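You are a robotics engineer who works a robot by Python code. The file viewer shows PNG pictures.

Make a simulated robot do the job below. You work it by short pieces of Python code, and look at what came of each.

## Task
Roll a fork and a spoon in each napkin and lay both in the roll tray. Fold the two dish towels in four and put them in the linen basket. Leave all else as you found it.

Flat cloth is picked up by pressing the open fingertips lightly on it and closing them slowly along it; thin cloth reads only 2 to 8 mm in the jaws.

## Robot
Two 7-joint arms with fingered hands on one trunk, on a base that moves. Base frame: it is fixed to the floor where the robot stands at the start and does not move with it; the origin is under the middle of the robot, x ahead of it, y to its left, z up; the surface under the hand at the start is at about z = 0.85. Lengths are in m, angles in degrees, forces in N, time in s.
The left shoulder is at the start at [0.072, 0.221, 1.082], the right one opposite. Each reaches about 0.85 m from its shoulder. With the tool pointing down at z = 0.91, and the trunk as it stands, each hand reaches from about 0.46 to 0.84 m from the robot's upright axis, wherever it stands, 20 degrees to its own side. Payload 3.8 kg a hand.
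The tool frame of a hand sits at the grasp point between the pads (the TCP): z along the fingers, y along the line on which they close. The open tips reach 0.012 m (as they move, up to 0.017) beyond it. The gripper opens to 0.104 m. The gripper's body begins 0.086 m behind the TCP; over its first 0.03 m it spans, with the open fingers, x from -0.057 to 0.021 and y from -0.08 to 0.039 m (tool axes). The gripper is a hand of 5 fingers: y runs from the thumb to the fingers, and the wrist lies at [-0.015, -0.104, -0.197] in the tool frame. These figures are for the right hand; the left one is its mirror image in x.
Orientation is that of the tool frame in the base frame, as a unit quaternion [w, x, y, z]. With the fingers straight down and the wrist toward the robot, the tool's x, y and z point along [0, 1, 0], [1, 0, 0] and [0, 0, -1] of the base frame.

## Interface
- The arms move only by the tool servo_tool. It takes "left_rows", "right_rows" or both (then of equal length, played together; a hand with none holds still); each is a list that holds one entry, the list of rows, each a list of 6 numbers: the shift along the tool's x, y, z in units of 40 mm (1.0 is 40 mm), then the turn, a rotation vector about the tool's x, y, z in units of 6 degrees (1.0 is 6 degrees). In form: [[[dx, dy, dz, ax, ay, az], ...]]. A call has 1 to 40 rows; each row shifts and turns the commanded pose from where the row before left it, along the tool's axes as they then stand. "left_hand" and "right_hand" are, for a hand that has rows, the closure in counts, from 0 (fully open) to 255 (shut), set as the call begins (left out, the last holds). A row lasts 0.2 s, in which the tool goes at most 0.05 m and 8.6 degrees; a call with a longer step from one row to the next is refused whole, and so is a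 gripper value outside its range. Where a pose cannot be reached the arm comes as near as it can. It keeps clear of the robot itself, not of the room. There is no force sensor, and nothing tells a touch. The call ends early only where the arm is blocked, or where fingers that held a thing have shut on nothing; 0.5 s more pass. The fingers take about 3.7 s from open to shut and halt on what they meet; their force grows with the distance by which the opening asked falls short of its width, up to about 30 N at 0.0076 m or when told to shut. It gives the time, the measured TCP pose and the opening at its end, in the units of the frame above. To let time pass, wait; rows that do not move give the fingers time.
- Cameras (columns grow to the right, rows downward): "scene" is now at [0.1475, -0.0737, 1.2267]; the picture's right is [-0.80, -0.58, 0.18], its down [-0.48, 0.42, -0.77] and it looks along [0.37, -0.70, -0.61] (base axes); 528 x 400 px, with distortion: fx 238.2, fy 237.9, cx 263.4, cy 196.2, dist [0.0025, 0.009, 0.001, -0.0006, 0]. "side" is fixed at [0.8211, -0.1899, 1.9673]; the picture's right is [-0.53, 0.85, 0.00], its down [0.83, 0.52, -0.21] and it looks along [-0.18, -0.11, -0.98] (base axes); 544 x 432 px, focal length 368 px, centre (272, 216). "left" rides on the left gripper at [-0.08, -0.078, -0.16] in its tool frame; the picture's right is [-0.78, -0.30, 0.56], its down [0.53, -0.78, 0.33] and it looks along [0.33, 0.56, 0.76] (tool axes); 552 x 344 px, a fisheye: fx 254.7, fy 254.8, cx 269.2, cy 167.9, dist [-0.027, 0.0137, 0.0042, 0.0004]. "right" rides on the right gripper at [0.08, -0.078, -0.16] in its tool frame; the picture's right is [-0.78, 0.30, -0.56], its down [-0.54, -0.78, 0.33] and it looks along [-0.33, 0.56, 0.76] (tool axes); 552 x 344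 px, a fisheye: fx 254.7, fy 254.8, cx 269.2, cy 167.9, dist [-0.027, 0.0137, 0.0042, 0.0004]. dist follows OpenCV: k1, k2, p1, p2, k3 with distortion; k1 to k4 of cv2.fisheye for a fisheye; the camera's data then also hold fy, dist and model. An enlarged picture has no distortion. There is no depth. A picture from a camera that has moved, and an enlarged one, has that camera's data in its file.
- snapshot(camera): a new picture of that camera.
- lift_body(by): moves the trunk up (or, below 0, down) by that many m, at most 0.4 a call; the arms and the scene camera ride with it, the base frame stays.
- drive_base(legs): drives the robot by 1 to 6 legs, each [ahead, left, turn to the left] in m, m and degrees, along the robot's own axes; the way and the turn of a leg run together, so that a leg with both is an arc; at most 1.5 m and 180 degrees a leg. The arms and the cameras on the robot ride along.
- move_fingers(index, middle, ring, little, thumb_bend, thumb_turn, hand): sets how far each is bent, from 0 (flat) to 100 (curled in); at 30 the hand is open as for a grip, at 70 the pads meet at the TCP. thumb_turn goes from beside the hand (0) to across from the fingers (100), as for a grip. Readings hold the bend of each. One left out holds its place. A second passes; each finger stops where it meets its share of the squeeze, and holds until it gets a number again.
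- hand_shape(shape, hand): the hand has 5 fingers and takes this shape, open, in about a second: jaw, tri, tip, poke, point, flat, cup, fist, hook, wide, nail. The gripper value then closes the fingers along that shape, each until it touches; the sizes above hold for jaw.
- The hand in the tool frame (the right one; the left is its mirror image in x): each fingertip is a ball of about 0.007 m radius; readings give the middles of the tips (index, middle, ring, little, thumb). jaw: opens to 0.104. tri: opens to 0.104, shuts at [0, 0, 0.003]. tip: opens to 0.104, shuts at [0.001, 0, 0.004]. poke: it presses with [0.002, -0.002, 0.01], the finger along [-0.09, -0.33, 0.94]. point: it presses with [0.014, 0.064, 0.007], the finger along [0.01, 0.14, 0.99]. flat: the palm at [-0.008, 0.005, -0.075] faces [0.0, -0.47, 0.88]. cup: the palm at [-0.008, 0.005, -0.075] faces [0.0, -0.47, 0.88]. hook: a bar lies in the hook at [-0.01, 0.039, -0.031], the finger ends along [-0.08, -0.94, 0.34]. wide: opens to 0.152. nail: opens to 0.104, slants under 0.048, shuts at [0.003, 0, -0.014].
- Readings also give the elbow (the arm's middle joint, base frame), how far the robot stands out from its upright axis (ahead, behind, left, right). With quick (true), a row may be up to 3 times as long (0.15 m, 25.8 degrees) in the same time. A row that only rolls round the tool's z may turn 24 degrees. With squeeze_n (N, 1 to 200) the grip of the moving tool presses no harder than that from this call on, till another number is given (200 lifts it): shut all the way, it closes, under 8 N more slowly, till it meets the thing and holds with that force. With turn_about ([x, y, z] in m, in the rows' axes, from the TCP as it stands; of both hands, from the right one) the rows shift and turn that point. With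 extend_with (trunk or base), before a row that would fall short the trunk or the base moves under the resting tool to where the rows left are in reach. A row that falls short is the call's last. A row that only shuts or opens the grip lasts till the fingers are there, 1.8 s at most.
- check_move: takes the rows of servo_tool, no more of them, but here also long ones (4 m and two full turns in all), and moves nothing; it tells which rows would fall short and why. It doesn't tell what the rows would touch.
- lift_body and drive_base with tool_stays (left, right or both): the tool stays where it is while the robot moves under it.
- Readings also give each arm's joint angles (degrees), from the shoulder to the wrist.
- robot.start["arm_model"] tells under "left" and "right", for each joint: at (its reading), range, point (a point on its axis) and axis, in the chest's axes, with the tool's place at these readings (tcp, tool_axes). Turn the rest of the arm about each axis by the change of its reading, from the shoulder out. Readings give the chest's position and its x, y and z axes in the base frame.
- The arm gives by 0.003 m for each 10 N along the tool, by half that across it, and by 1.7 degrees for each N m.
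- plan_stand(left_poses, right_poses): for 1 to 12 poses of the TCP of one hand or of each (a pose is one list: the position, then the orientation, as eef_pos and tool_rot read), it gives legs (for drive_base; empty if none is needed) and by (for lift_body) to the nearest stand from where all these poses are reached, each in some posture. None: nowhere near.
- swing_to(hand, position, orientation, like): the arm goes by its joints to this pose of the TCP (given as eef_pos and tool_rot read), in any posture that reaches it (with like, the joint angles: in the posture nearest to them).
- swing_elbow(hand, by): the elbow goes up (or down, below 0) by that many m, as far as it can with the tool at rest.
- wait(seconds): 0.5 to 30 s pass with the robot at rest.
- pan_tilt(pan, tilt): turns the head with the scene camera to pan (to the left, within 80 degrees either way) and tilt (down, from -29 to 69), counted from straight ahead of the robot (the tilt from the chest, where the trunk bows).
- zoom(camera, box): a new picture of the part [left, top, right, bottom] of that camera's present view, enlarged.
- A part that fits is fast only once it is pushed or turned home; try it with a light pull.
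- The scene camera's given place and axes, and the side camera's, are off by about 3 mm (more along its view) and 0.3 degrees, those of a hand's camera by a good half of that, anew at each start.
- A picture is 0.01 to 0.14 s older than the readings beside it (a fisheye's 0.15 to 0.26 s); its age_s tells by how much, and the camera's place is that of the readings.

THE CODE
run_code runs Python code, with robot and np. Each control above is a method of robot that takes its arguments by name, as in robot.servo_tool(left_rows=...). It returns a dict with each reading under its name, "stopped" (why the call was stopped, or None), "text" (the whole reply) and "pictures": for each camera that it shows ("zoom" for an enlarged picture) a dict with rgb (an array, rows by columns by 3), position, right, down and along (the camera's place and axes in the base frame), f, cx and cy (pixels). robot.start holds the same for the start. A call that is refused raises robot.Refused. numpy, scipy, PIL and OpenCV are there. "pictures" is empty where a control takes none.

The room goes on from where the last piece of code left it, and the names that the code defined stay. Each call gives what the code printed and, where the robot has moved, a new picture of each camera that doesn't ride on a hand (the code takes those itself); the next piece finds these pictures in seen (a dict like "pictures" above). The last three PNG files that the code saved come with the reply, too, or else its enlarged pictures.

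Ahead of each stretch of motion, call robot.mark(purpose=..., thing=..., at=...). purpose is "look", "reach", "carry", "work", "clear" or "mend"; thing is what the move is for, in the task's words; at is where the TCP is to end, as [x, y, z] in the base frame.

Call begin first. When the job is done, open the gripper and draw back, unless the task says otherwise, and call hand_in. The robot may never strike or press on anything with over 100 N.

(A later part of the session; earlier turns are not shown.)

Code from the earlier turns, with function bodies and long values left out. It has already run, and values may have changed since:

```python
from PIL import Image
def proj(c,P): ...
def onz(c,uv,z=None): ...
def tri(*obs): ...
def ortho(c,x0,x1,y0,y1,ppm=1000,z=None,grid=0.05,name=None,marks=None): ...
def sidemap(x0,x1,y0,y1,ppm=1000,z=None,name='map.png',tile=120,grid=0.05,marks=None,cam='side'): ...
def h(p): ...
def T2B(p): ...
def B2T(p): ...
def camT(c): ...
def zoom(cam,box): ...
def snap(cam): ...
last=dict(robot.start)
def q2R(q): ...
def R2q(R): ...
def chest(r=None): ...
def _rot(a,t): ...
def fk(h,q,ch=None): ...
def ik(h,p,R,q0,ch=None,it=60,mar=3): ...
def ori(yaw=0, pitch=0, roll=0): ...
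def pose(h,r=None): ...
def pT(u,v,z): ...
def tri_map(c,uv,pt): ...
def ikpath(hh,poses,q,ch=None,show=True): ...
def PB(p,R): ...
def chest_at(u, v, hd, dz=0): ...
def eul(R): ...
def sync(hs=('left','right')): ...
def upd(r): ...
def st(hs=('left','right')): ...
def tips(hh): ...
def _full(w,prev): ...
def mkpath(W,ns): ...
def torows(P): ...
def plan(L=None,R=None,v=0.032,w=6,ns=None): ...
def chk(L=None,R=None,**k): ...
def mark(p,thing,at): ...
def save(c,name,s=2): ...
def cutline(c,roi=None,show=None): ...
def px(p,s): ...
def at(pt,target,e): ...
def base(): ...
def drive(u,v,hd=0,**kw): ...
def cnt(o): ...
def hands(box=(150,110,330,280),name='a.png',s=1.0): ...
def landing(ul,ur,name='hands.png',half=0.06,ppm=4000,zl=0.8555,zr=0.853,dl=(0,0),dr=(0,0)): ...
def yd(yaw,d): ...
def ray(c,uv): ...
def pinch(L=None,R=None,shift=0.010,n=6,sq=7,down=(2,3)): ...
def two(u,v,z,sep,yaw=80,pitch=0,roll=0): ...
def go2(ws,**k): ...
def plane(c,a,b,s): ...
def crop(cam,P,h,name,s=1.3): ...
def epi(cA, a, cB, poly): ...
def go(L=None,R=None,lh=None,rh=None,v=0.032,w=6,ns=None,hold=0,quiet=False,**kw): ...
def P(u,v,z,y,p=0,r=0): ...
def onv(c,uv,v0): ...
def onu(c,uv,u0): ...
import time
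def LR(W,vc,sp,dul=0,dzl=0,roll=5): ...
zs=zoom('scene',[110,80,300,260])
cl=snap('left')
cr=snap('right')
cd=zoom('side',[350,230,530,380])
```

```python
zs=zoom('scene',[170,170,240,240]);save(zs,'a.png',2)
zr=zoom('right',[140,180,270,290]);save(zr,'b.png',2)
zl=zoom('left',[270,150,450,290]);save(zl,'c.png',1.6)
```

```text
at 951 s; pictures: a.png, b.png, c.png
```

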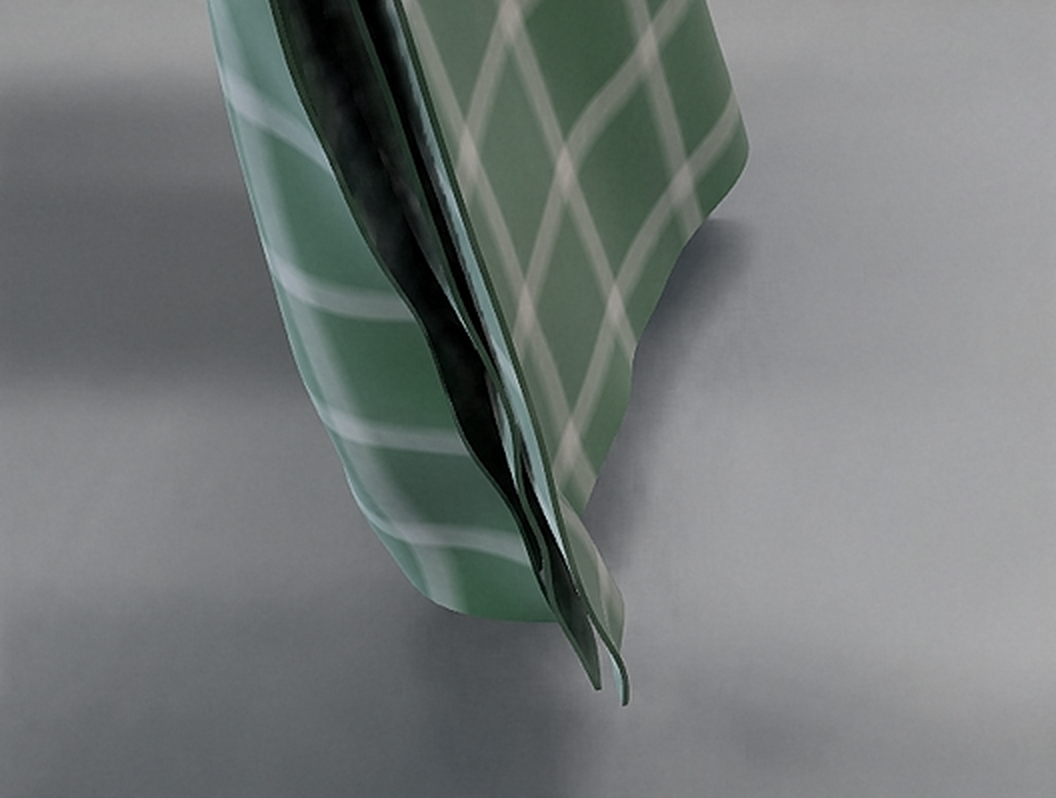

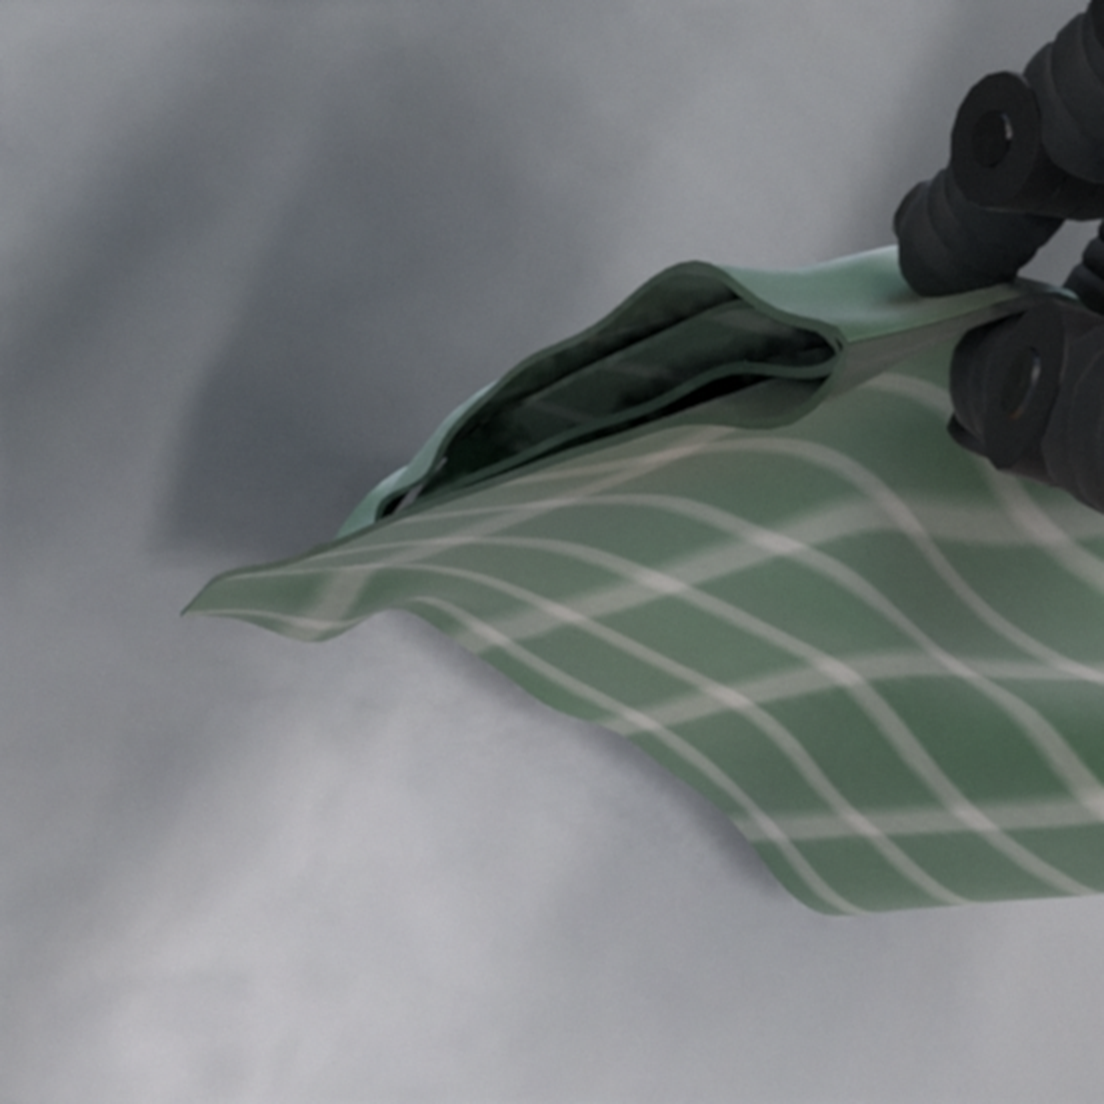

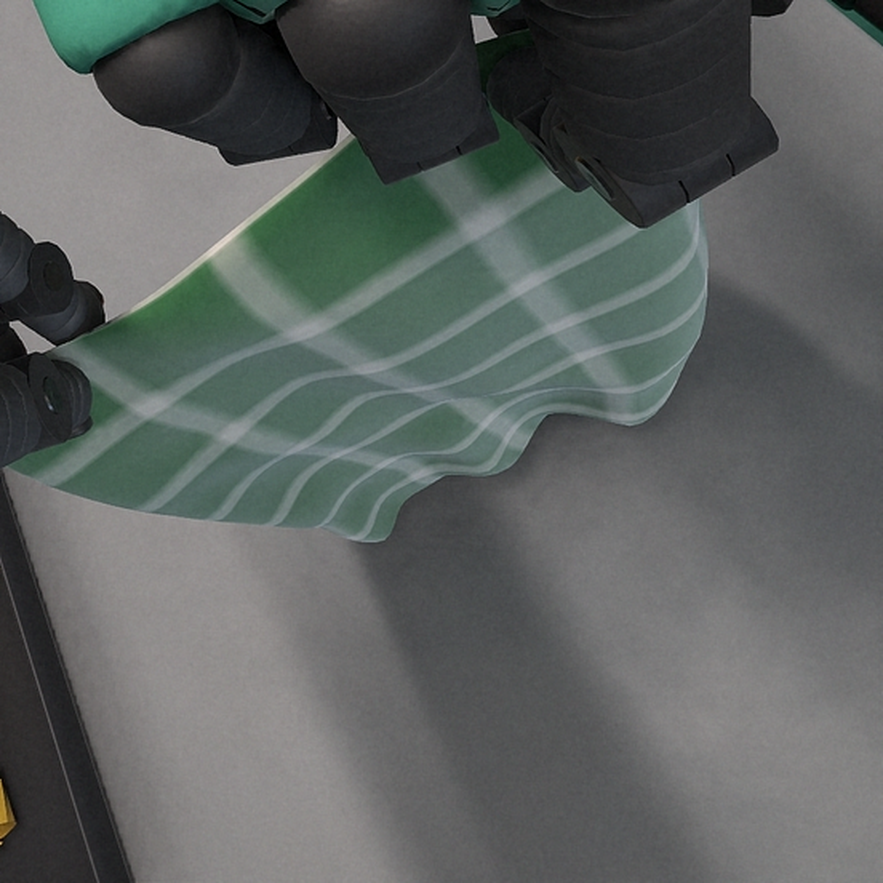

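```python
W=[(0.285,1.10,0),(0.215,1.04,0.2),(0.145,0.975,0.5),(0.085,0.915,0.8),(0.05,0.881,1)]
Lw=[[0.611,v,z,-90,-0.8+12*f,0] for v,z,f in W];Rw=[[0.493,v+0.006,z-0.003,90,-1-16*f,0] for v,z,f in W]
chk(L=Lw,R=Rw,v=0.026)
ikpath('left',[P(*w) for w in Lw],np.array(last['left_joint angles']));
```

```text
rows 16
every row is in reach
left fingertips at the last pose, as now bent (base frame): [[0.593, -0.091, 0.877], [0.613, -0.098, 0.877], [0.626, -0.107, 0.946], [0.638, -0.109, 0.953], [0.606, -0.081, 0.88]]
right fingertips at the last pose, as now bent (base frame): [[0.481, -0.054, 0.877], [0.502, -0.057, 0.876], [0.511, -0.088, 0.94], [0.522, -0.093, 0.945], [0.49, -0.067, 0.874]]
[0.611 0.285 1.1  ] err 0.0000 worst 0.0000 [  79.   24.  -37.   66.   87. -102.  -53.] elbow [0.35 0.49 1.14]
[0.611 0.215 1.04 ] err 0.0001 worst 0.0001 [ 75.  18. -43.  67.  82. -95. -50.] elbow [0.36 0.45 1.11]
[0.611 0.145 0.975] err 0.0000 worst 0.0002 [ 73.   9. -49.  61.  76. -87. -49.] elbow [0.36 0.41 1.1 ]
[0.611 0.085 0.915] err 0.0000 worst 0.0000 [ 73.  -3. -55.  48.  71. -80. -51.] elbow [0.36 0.35 1.1 ]
[0.611 0.05  0.881] err 0.0001 worst 0.0001 [ 75. -13. -57.  31.  69. -75. -55.] elbow [0.35 0.3  1.11]
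at 951 s; pictures: scene, side
```

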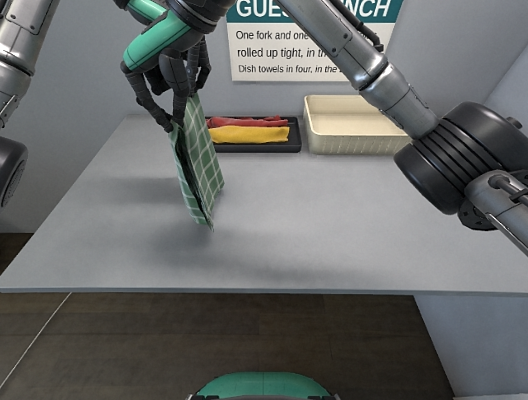

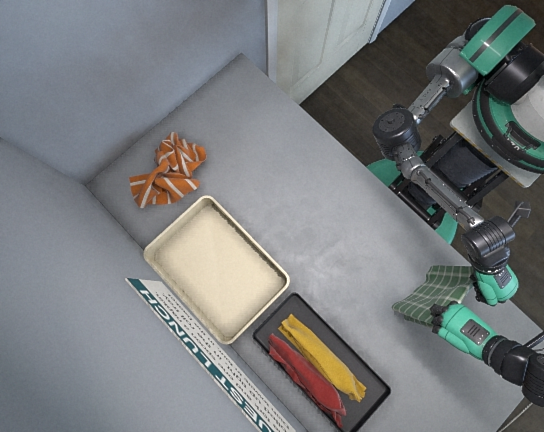

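```python
mark('work','green dish towel',(0.611,0.05,0.881))
go(L=Lw,R=Rw,v=0.026)
zs=zoom('scene',[150,130,330,270]);save(zs,'a.png',2)
sidemap(0.40,0.72,-0.02,0.38,2400,0.863,'b.png')
```

```text
left t=955.1 [0.6088 0.0504 0.8812] [-90.1  11.    0.1] d [-2.2  0.4  0.2] open 0.0 tri q [ 78 -10 -68  33  80 -72 -54] elb [0.36 0.31 1.12]
right t=955.1 [0.4926 0.0559 0.8783] [ 90.1 -16.8  -0. ] d [-0.4 -0.1  0.3] open 0.0 tri q [ 36  46 -38  98 101 -69 -65] elb [ 0.22 -0.26  1.02]
at 955 s; pictures: scene, side, a.png, b.png
```

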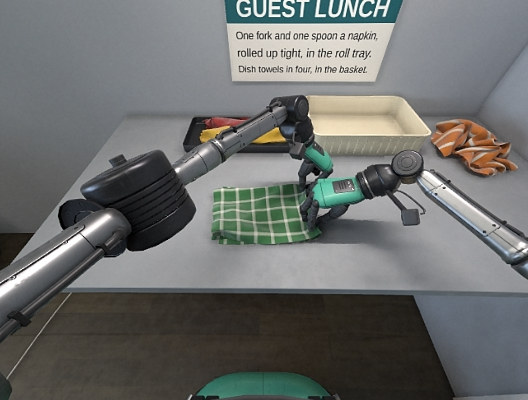

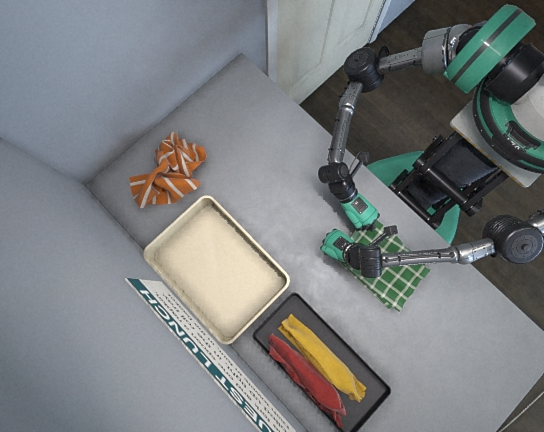

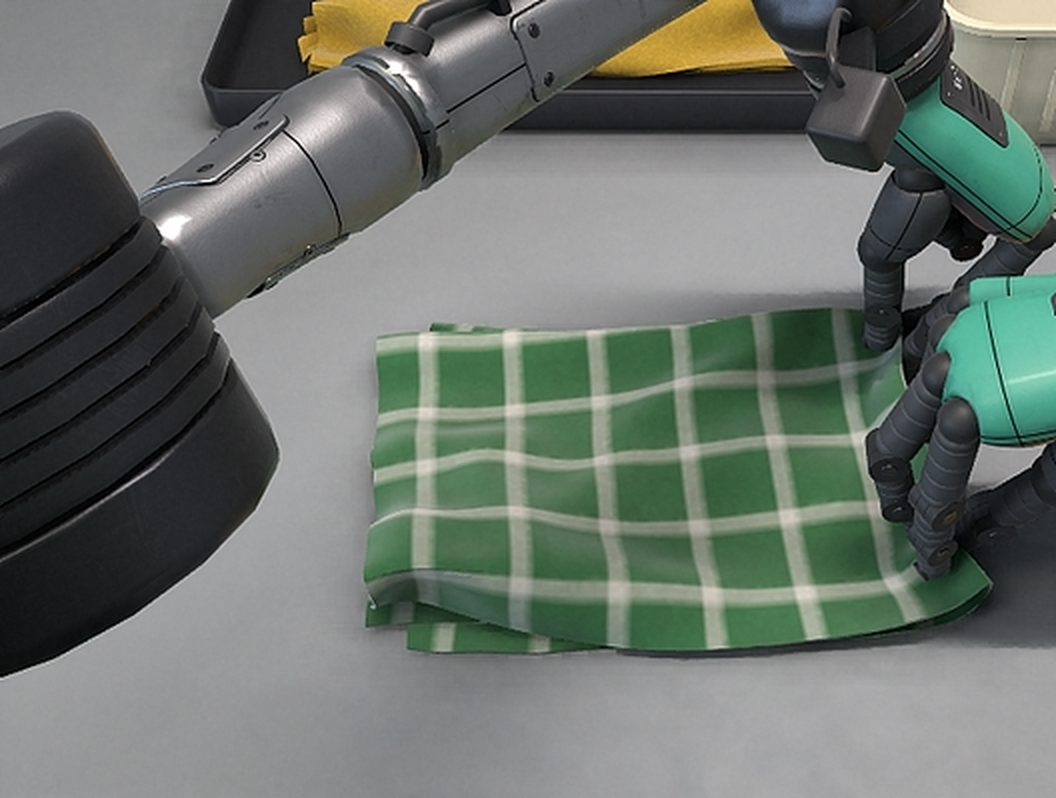

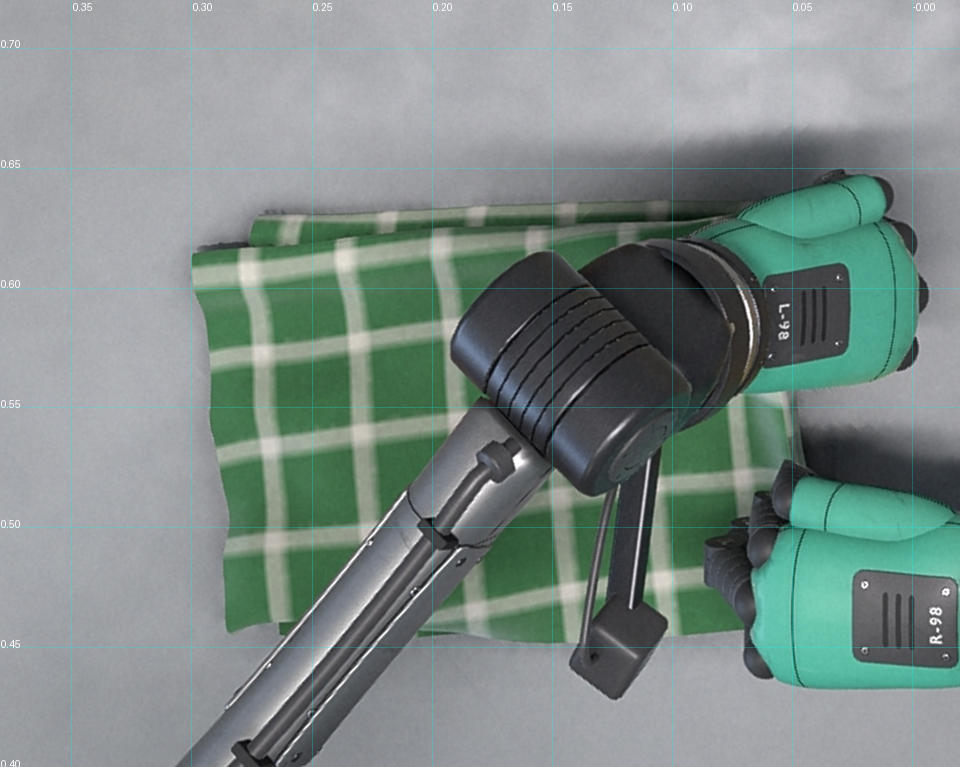

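```python
mark('clear','green dish towel',(0.611,0.04,0.93))
go(L=[[0.611,0.049,0.881]],R=[[0.493,0.054,0.879]],lh=cnt(0.024),rh=cnt(0.024),ns=[4],quiet=True)
go(L=[[0.611,0.045,0.912,-90,8,0],[0.612,0.09,0.95,-75,3,0]],R=[[0.493,0.03,0.91,90,-12,0],[0.50,0.0,0.95,75,-5,0]],ns=[2,3],quiet=True)
mark('reach','green dish towel',(0.605,0.255,0.868))
go(L=[[0.59,0.20,0.96,-42,0,0],[0.56,0.275,0.95,-15,0,0]],R=[[0.52,0.0,0.96,42,0,0],[0.55,0.03,0.95,15,0,0]],lh=cnt(0.04),rh=cnt(0.04),ns=[5,4])
zs=zoom('scene',[150,130,330,270]);save(zs,'a.png',2)
sidemap(0.40,0.72,-0.02,0.38,2400,0.863,'b.png')
hands((130,90,370,300),'c.png')
```

```text
left t=961.0 [0.5586 0.2754 0.9507] [-15.1  -0.1  -0.2] d [-1.4  0.4  0.7] open 0.0403 tri q [ 81  51 -82 114  52 -66  53] elb [0.28 0.59 1.15]
right t=961.0 [0.5496 0.0298 0.9518] [14.9 -0.   0.2] d [-0.4 -0.2  1.8] open 0.0399 tri q [ 49  46 -45 118  42 -81  38] elb [ 0.25 -0.25  1.05]
at 961 s; pictures: scene, side, a.png, b.png, c.png
```

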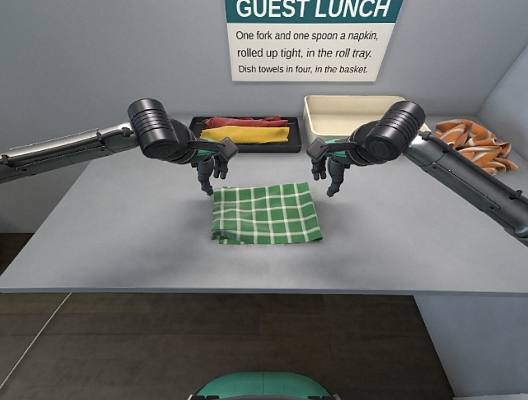

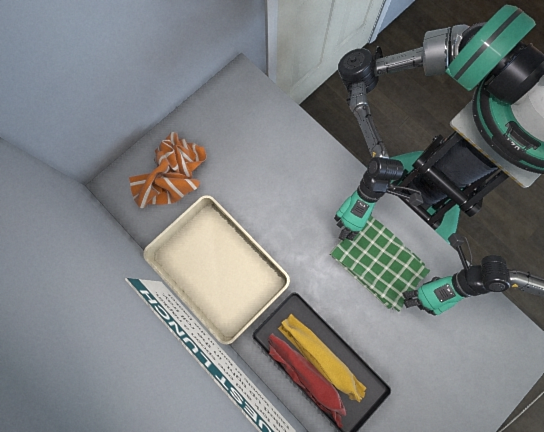

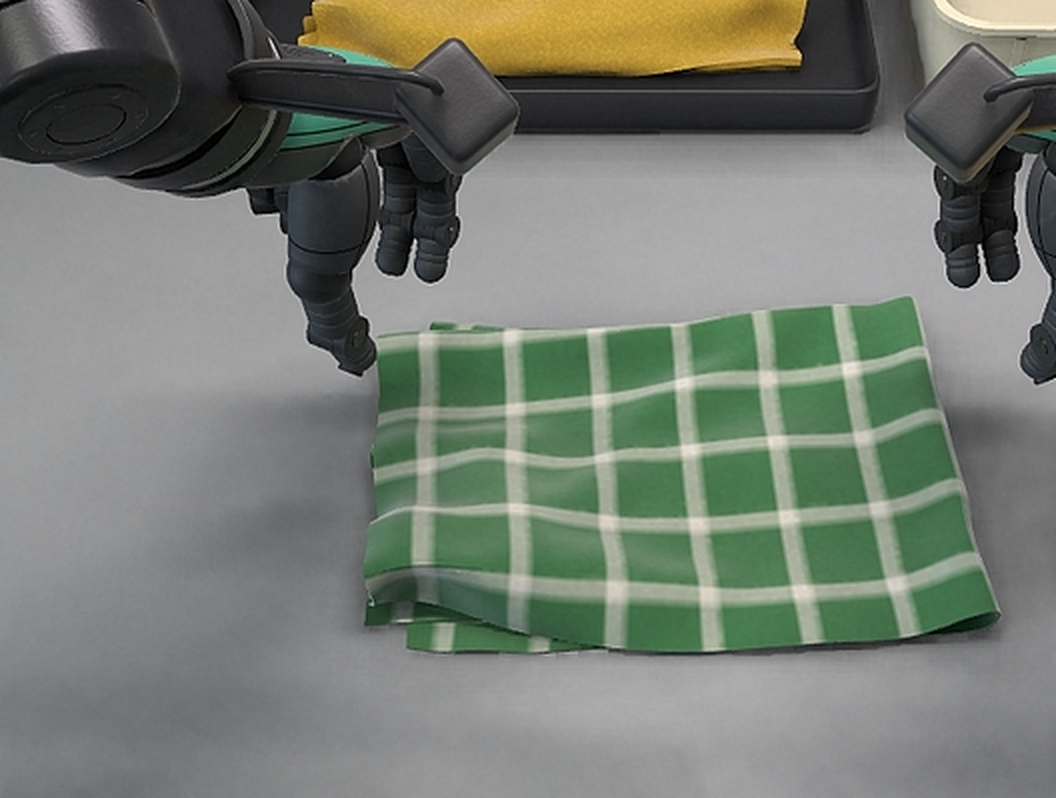

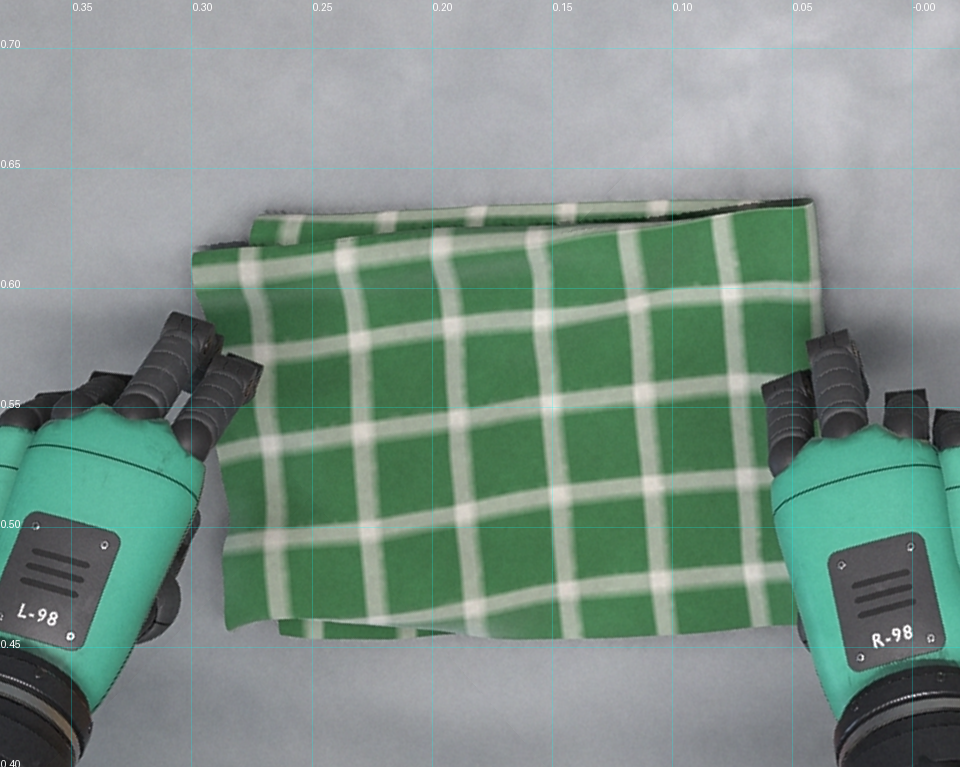

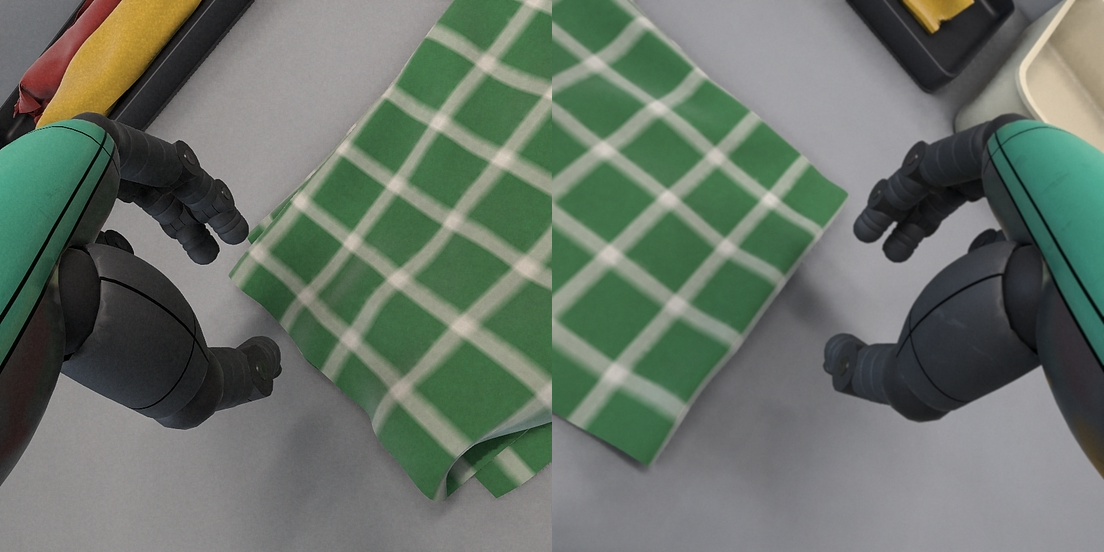

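```python
sidemap(0.72,1.06,-0.40,0.08,2200,0.93,'a.png')
sidemap(0.72,1.06,-0.40,0.08,2200,0.861,'b.png')
qL=np.array(last['left_joint angles']);qR=np.array(last['right_joint angles'])
for dz in (0,-0.06):
  ch=chest_at(0.16,-0.155,0,dz);print('dz',dz)
  W=[(0.72,1.08,-10),(0.85,1.01,-16),(0.945,0.888,-20),(0.96,0.89,-22)]
  ikpath('left',[P(u,-0.07,z,-15,p) for u,z,p in W],qL,ch)
  ikpath('right',[P(u,-0.26,z,15,p) for u,z,p in W],qR,ch)
```

```text
dz 0
[ 0.72 -0.07  1.08] err 0.0000 worst 0.0000 [ 91.  46. -75. 110.  56. -71.  51.] elbow [0.42 0.25 1.18]
[ 0.85 -0.07  1.01] err 0.0000 worst 0.0000 [ 85.  33. -79.  80.  48. -50.  42.] elbow [0.46 0.2  1.15]
[ 0.945 -0.07   0.888] err 0.0001 worst 0.0002 [ 78.   8. -80.  29.  62. -22.  16.] elbow [0.48 0.08 1.11]
[ 0.96 -0.07  0.89] err 0.0029 worst 0.0029 [ 79.  -2. -72.  11.  76. -18.  -8.] elbow [0.48 0.03 1.12]
[ 0.72 -0.26  1.08] err 0.0000 worst 0.0000 [ 65.  36. -43. 110.  43. -86.  36.] elbow [ 0.42 -0.53  1.09]
[ 0.85 -0.26  1.01] err 0.0000 worst 0.0000 [ 65.  26. -47.  81.  36. -61.  25.] elbow [ 0.44 -0.49  1.07]
[ 0.945 -0.26   0.888] err 0.0002 worst 0.0002 [ 70.   7. -50.  31.  44. -28.   3.] elbow [ 0.47 -0.39  1.09]
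[ 0.96 -0.26  0.89] err 0.0013 worst 0.0013 [ 76.  -1. -45.  11.  56. -21. -16.] elbow [ 0.48 -0.35  1.12]
dz -0.06
[ 0.72 -0.07  1.08] err 0.0000 worst 0.0000 [ 97.  44. -72. 106.  62. -76.  48.] elbow [0.43 0.25 1.15]
[ 0.85 -0.07  1.01] err 0.0000 worst 0.0000 [ 90.  33. -76.  80.  53. -56.  38.] elbow [0.46 0.2  1.12]
[ 0.945 -0.07   0.888] err 0.0001 worst 0.0002 [ 82.  13. -78.  40.  57. -30.  22.] elbow [0.48 0.1  1.07]
[ 0.96 -0.07  0.89] err 0.0001 worst 0.0002 [ 82.   9. -77.  31.  61. -26.  15.] elbow [0.49 0.08 1.07]
[ 0.72 -0.26  1.08] err 0.0000 worst 0.0000 [ 73.  34. -41. 107.  47. -92.  34.] elbow [ 0.44 -0.52  1.05]
[ 0.85 -0.26  1.01] err 0.0000 worst 0.0000 [ 71.  26. -46.  81.  39. -67.  23.] elbow [ 0.45 -0.48  1.04]
[ 0.945 -0.26   0.888] err 0.0000 worst 0.0001 [ 72.  11. -48.  41.  40. -37.   8.] elbow [ 0.47 -0.41  1.03]
[ 0.96 -0.26  0.89] err 0.0000 worst 0.0002 [ 74.   7. -48.  33.  43. -32.   3.] elbow [ 0.48 -0.39  1.05]
at 961 s; pictures: a.png, b.png
```

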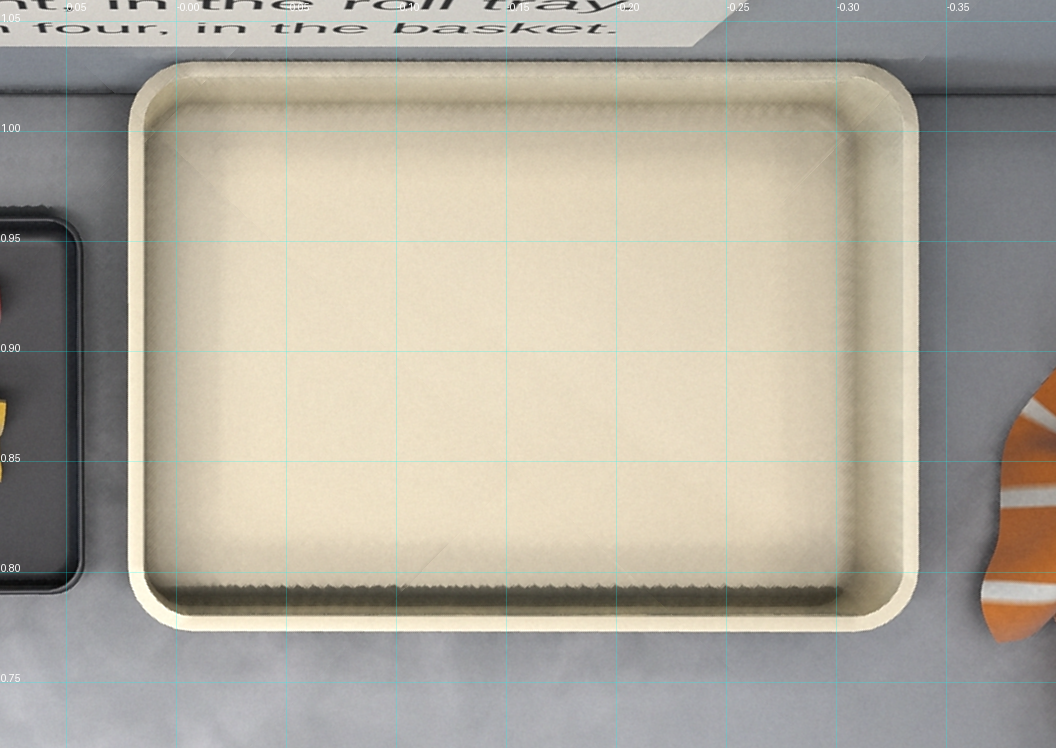

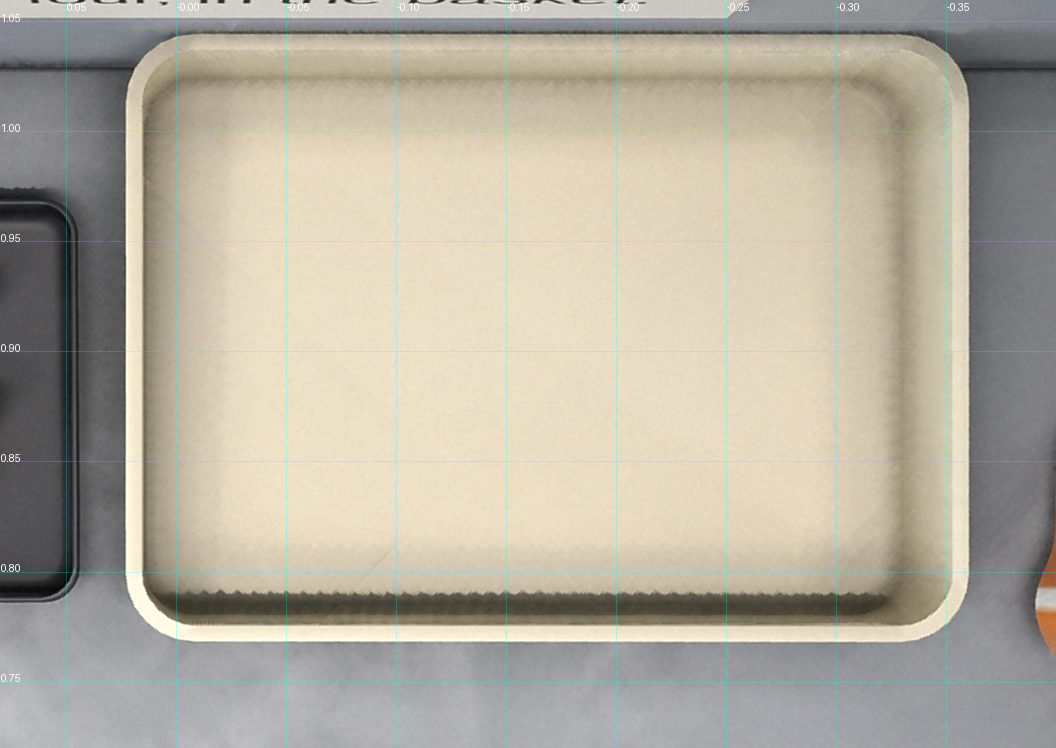

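```python
mark('reach','green dish towel',(0.585,0.253,0.866))
go(L=[[0.585,0.254,0.897,-15,-0.2,0]],R=[[0.594,0.065,0.896,15,0.2,0]],quiet=True)
landing(1,1,'a.png',zl=0.865,zr=0.865)
```

```text
at 962 s; pictures: scene, side, a.png
```

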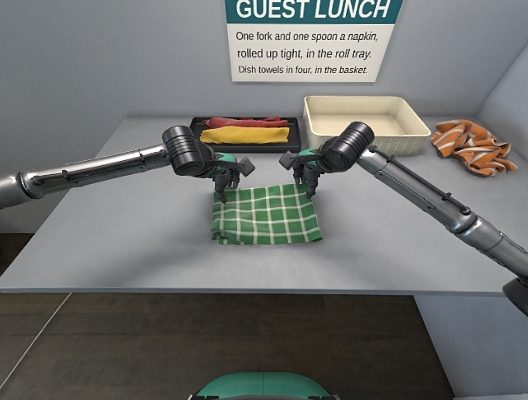

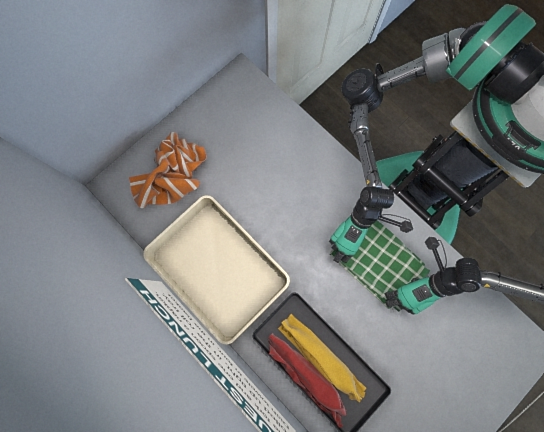

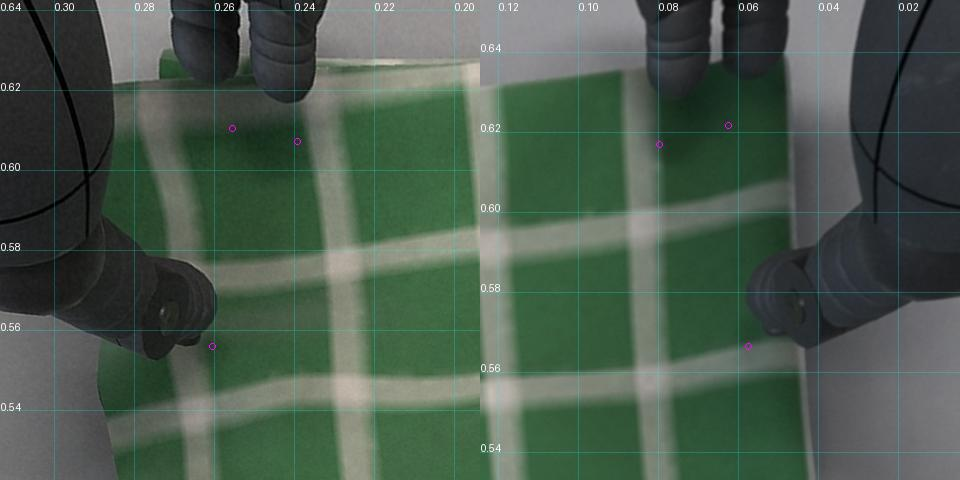

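```python
pinch(L=[0.587,0.254,0.866,-15,-0.2,0],R=[0.597,0.066,0.8635,15,0.2,0],shift=-0.006,n=6)
hands((170,130,350,290),'a.png')
zs=zoom('scene',[180,140,350,270]);save(zs,'b.png',2)
```

```text
left t=963.6 [0.5857 0.2538 0.8696] [-15.2  -0.7   0. ] d [-1.3 -0.2  3.6] open 0.0409 tri q [ 75  43 -86 103  43 -58  55] elb [0.3  0.56 1.11]
right t=963.6 [0.5969 0.0668 0.8678] [14.9 -0.1  0.2] d [-0.1  0.8  4.3] open 0.0382 tri q [ 48  35 -52 100  33 -70  36] elb [ 0.27 -0.21  1.02]
left t=967.2 [0.5804 0.2528 0.8702] [-15.3  -0.9  -0.3] d [-0.8 -2.8  4.2] open 0.0038 tri q [ 74  44 -86 104  42 -58  56] elb [0.3  0.57 1.11]
right t=967.2 [0.5914 0.0663 0.868 ] [15.1 -0.2  0.2] d [0.2 1.8 4.5] open 0.0067 tri q [ 47  36 -52 102  33 -70  37] elb [ 0.27 -0.21  1.02]
at 967 s; pictures: scene, side, a.png, b.png
```

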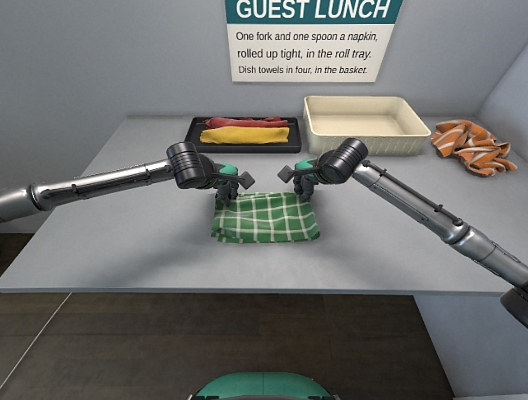

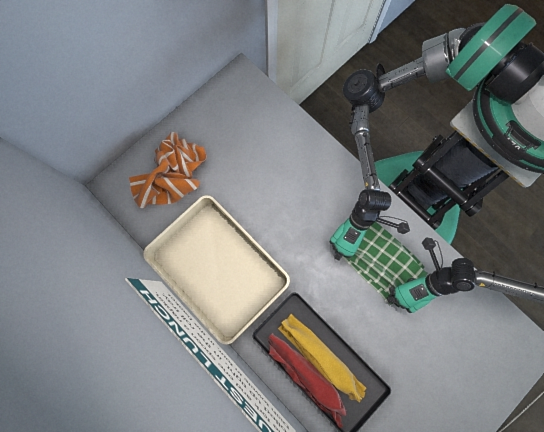

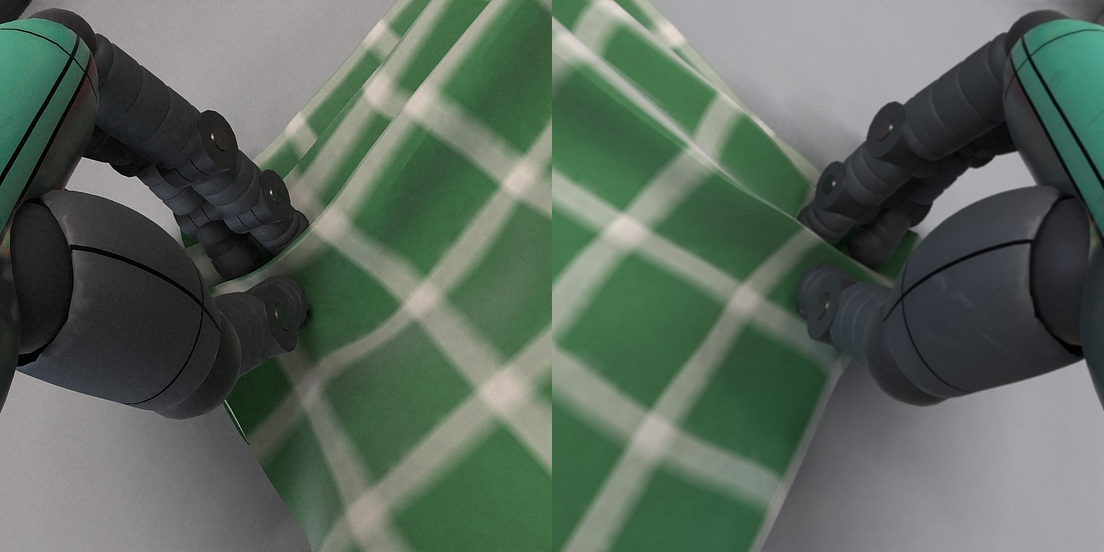

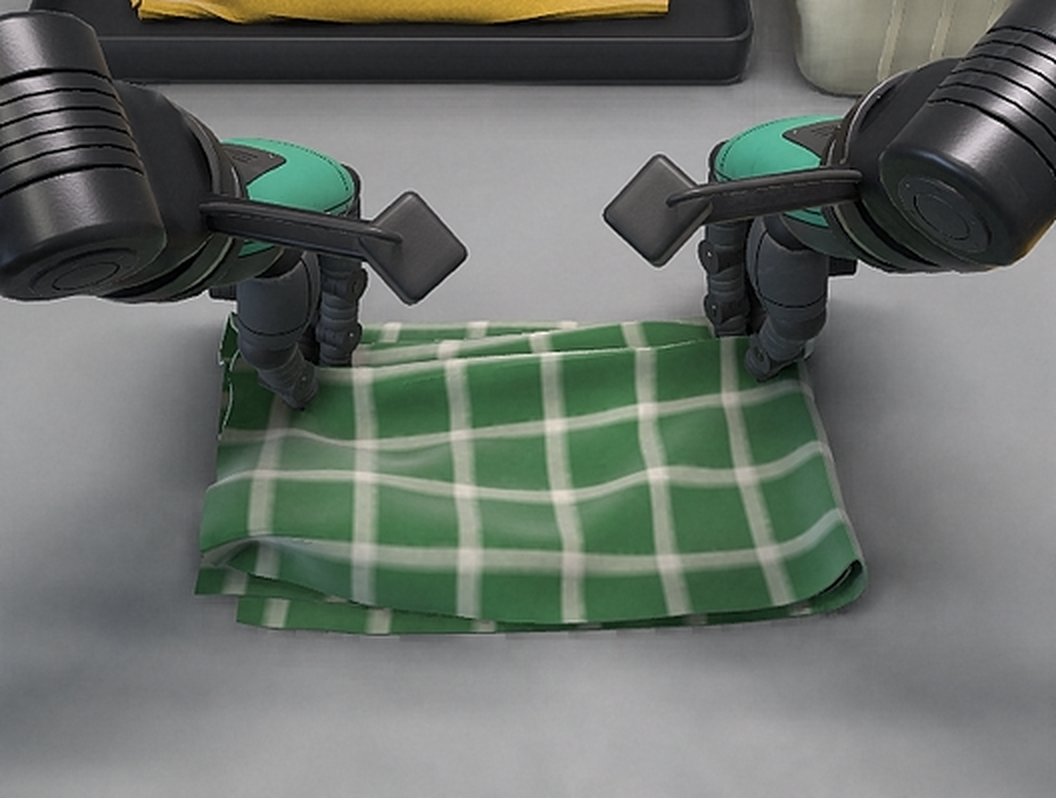

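```python
mark('carry','green dish towel',(0.94,-0.07,0.888))
go(L=[[0.58,0.255,0.888],[0.565,0.255,0.95,-15,-4,0]],R=[[0.588,0.066,0.885],[0.57,0.066,0.947,15,-4,0]],lh=255,rh=255,squeeze_n=25,ns=[2,3])
hands((130,110,370,330),'a.png')
cd=zoom('side',[310,200,470,330]);save(cd,'b.png',1.8)
```

```text
left t=968.8 [0.5637 0.2549 0.9502] [-15.1  -4.1   0.1] d [-1.3 -0.1  0.2] open 0.0 tri q [ 80  49 -82 115  46 -66  57] elb [0.29 0.59 1.14]
right t=968.8 [0.5689 0.066  0.9484] [15.  -4.1  0. ] d [-1.1  0.   1.4] open 0.0017 tri q [ 49  40 -48 115  35 -79  40] elb [ 0.27 -0.23  1.04]
at 970 s; pictures: scene, side, a.png, b.png
```

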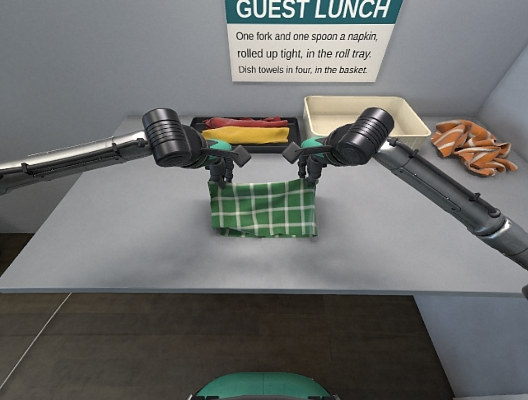

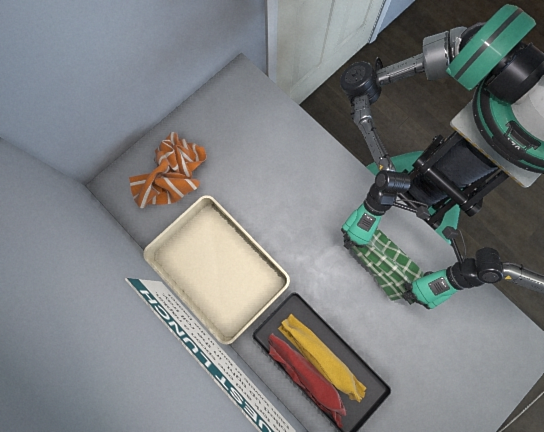

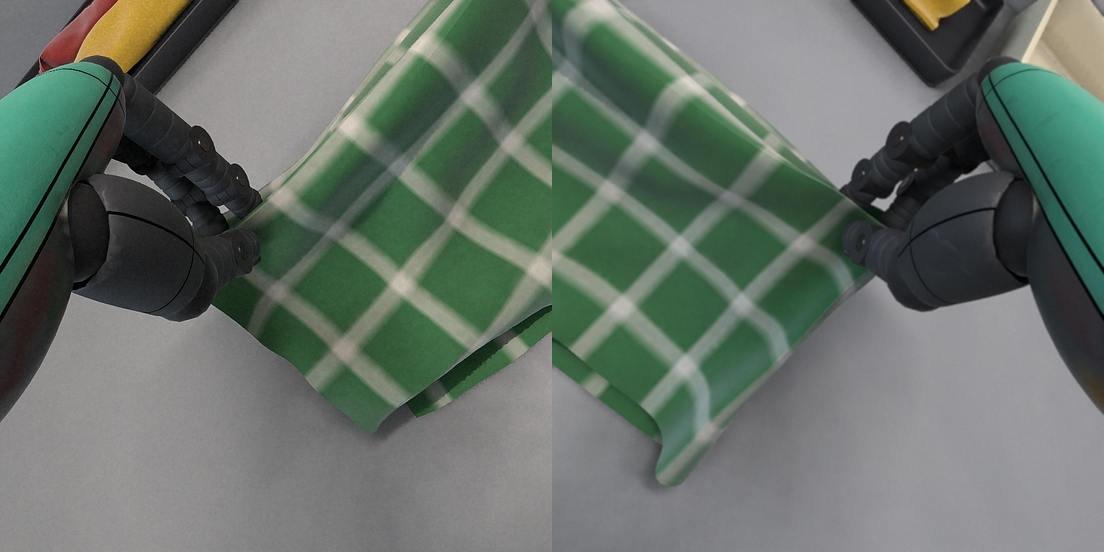

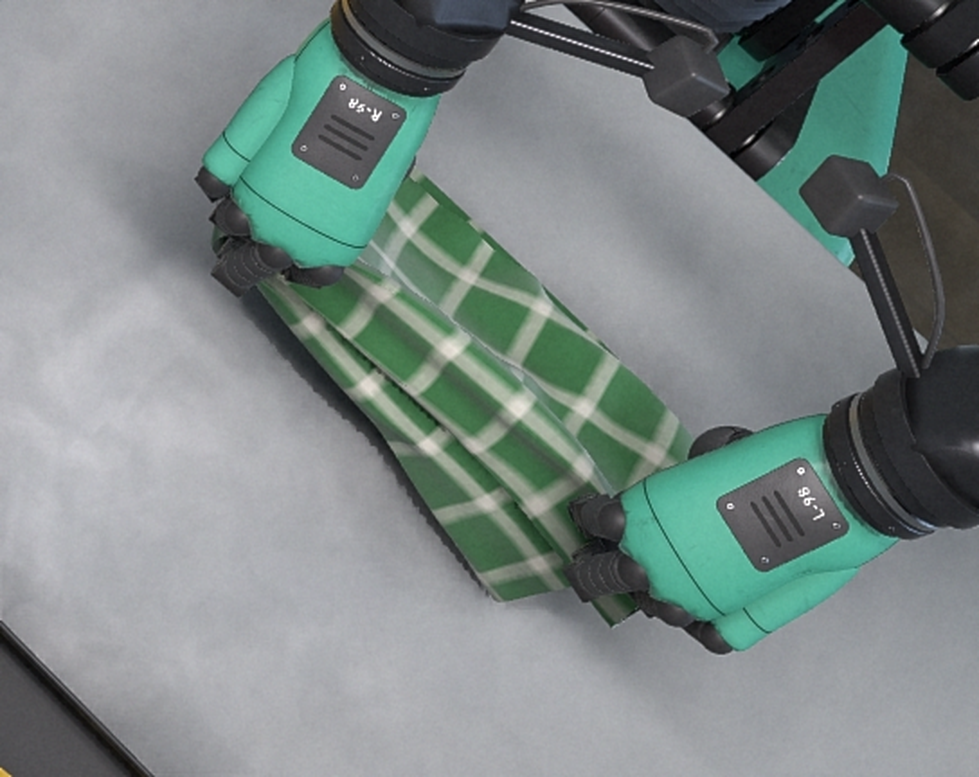

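```python
for z in (0.86,0.89,0.92,0.95): print(z,onz(cd,px((495,600),1.8),z).round(3),onz(cd,px((612,625),1.8),z).round(3))
cd2=zoom('side',[375,265,435,315]);save(cd2,'a.png',1.8)
zs=zoom('scene',[190,160,330,255]);save(zs,'b.png',2)
```

```text
0.86 [0.606 0.262 0.86 ] [0.574 0.31  0.86 ]
0.89 [0.612 0.255 0.89 ] [0.581 0.302 0.89 ]
0.92 [0.618 0.248 0.92 ] [0.588 0.293 0.92 ]
0.95 [0.625 0.241 0.95 ] [0.595 0.285 0.95 ]
at 970 s; pictures: a.png, b.png
```

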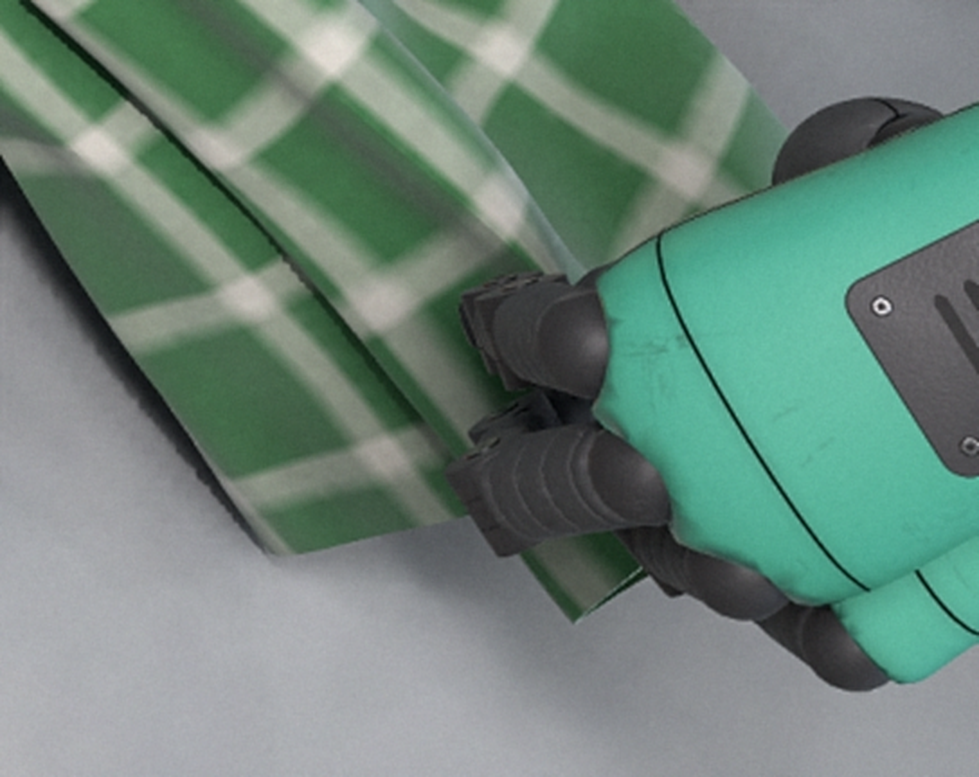

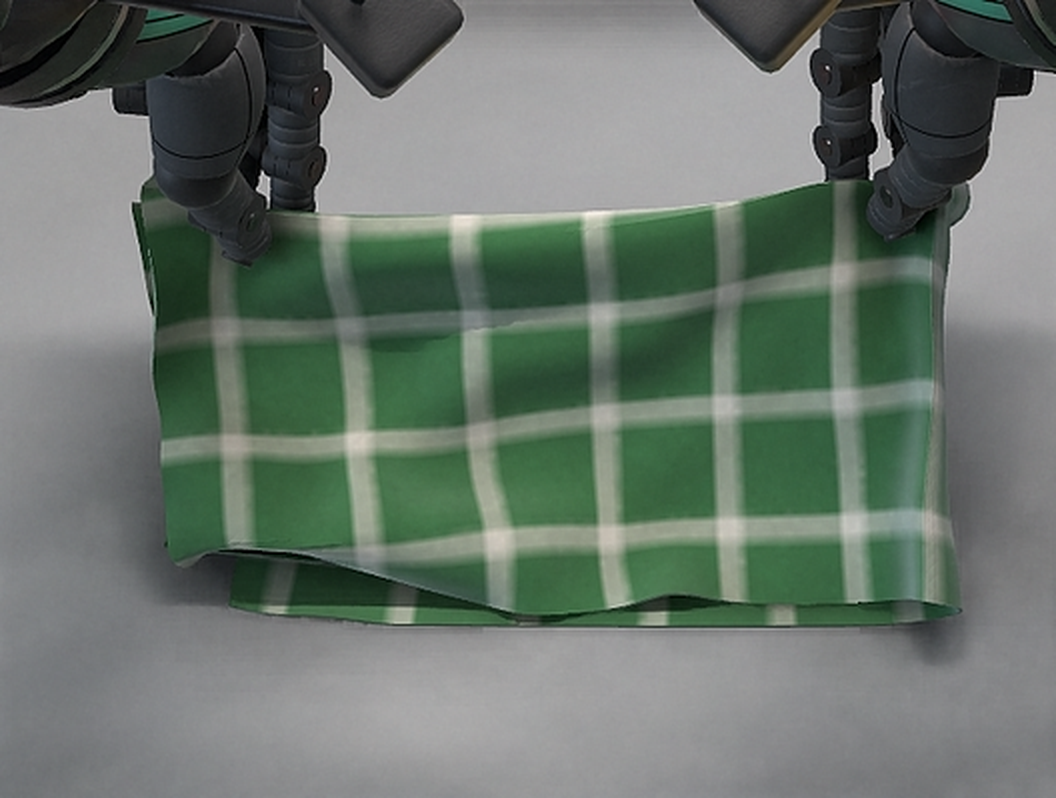

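```python
mark('mend','green dish towel',(0.578,0.25,0.866))
go(L=[[0.58,0.255,0.905,-15,-2,0],[0.586,0.254,0.877,-15,-0.2,0]],R=[[0.586,0.066,0.902,15,-2,0],[0.591,0.066,0.873,15,0,0]],ns=[2,2],quiet=True)
go(L=[[0.586,0.254,0.878],[0.58,0.252,0.90]],lh=cnt(0.058),ns=[4,3])
landing(1,None,'a.png',zl=0.865,half=0.07,ppm=6000)
cd2=zoom('side',[355,245,435,320]);save(cd2,'b.png',1.8)
zs=zoom('scene',[180,140,350,270]);save(zs,'c.png',2)
```

```text
left t=973.9 [0.5779 0.2516 0.9004] [-15.1  -0.7  -0.2] d [-2.1 -0.4  0.4] open 0.0586 tri q [ 77  45 -85 107  45 -62  55] elb [0.3  0.57 1.12]
at 974 s; pictures: scene, side, a.png, b.png, c.png
```

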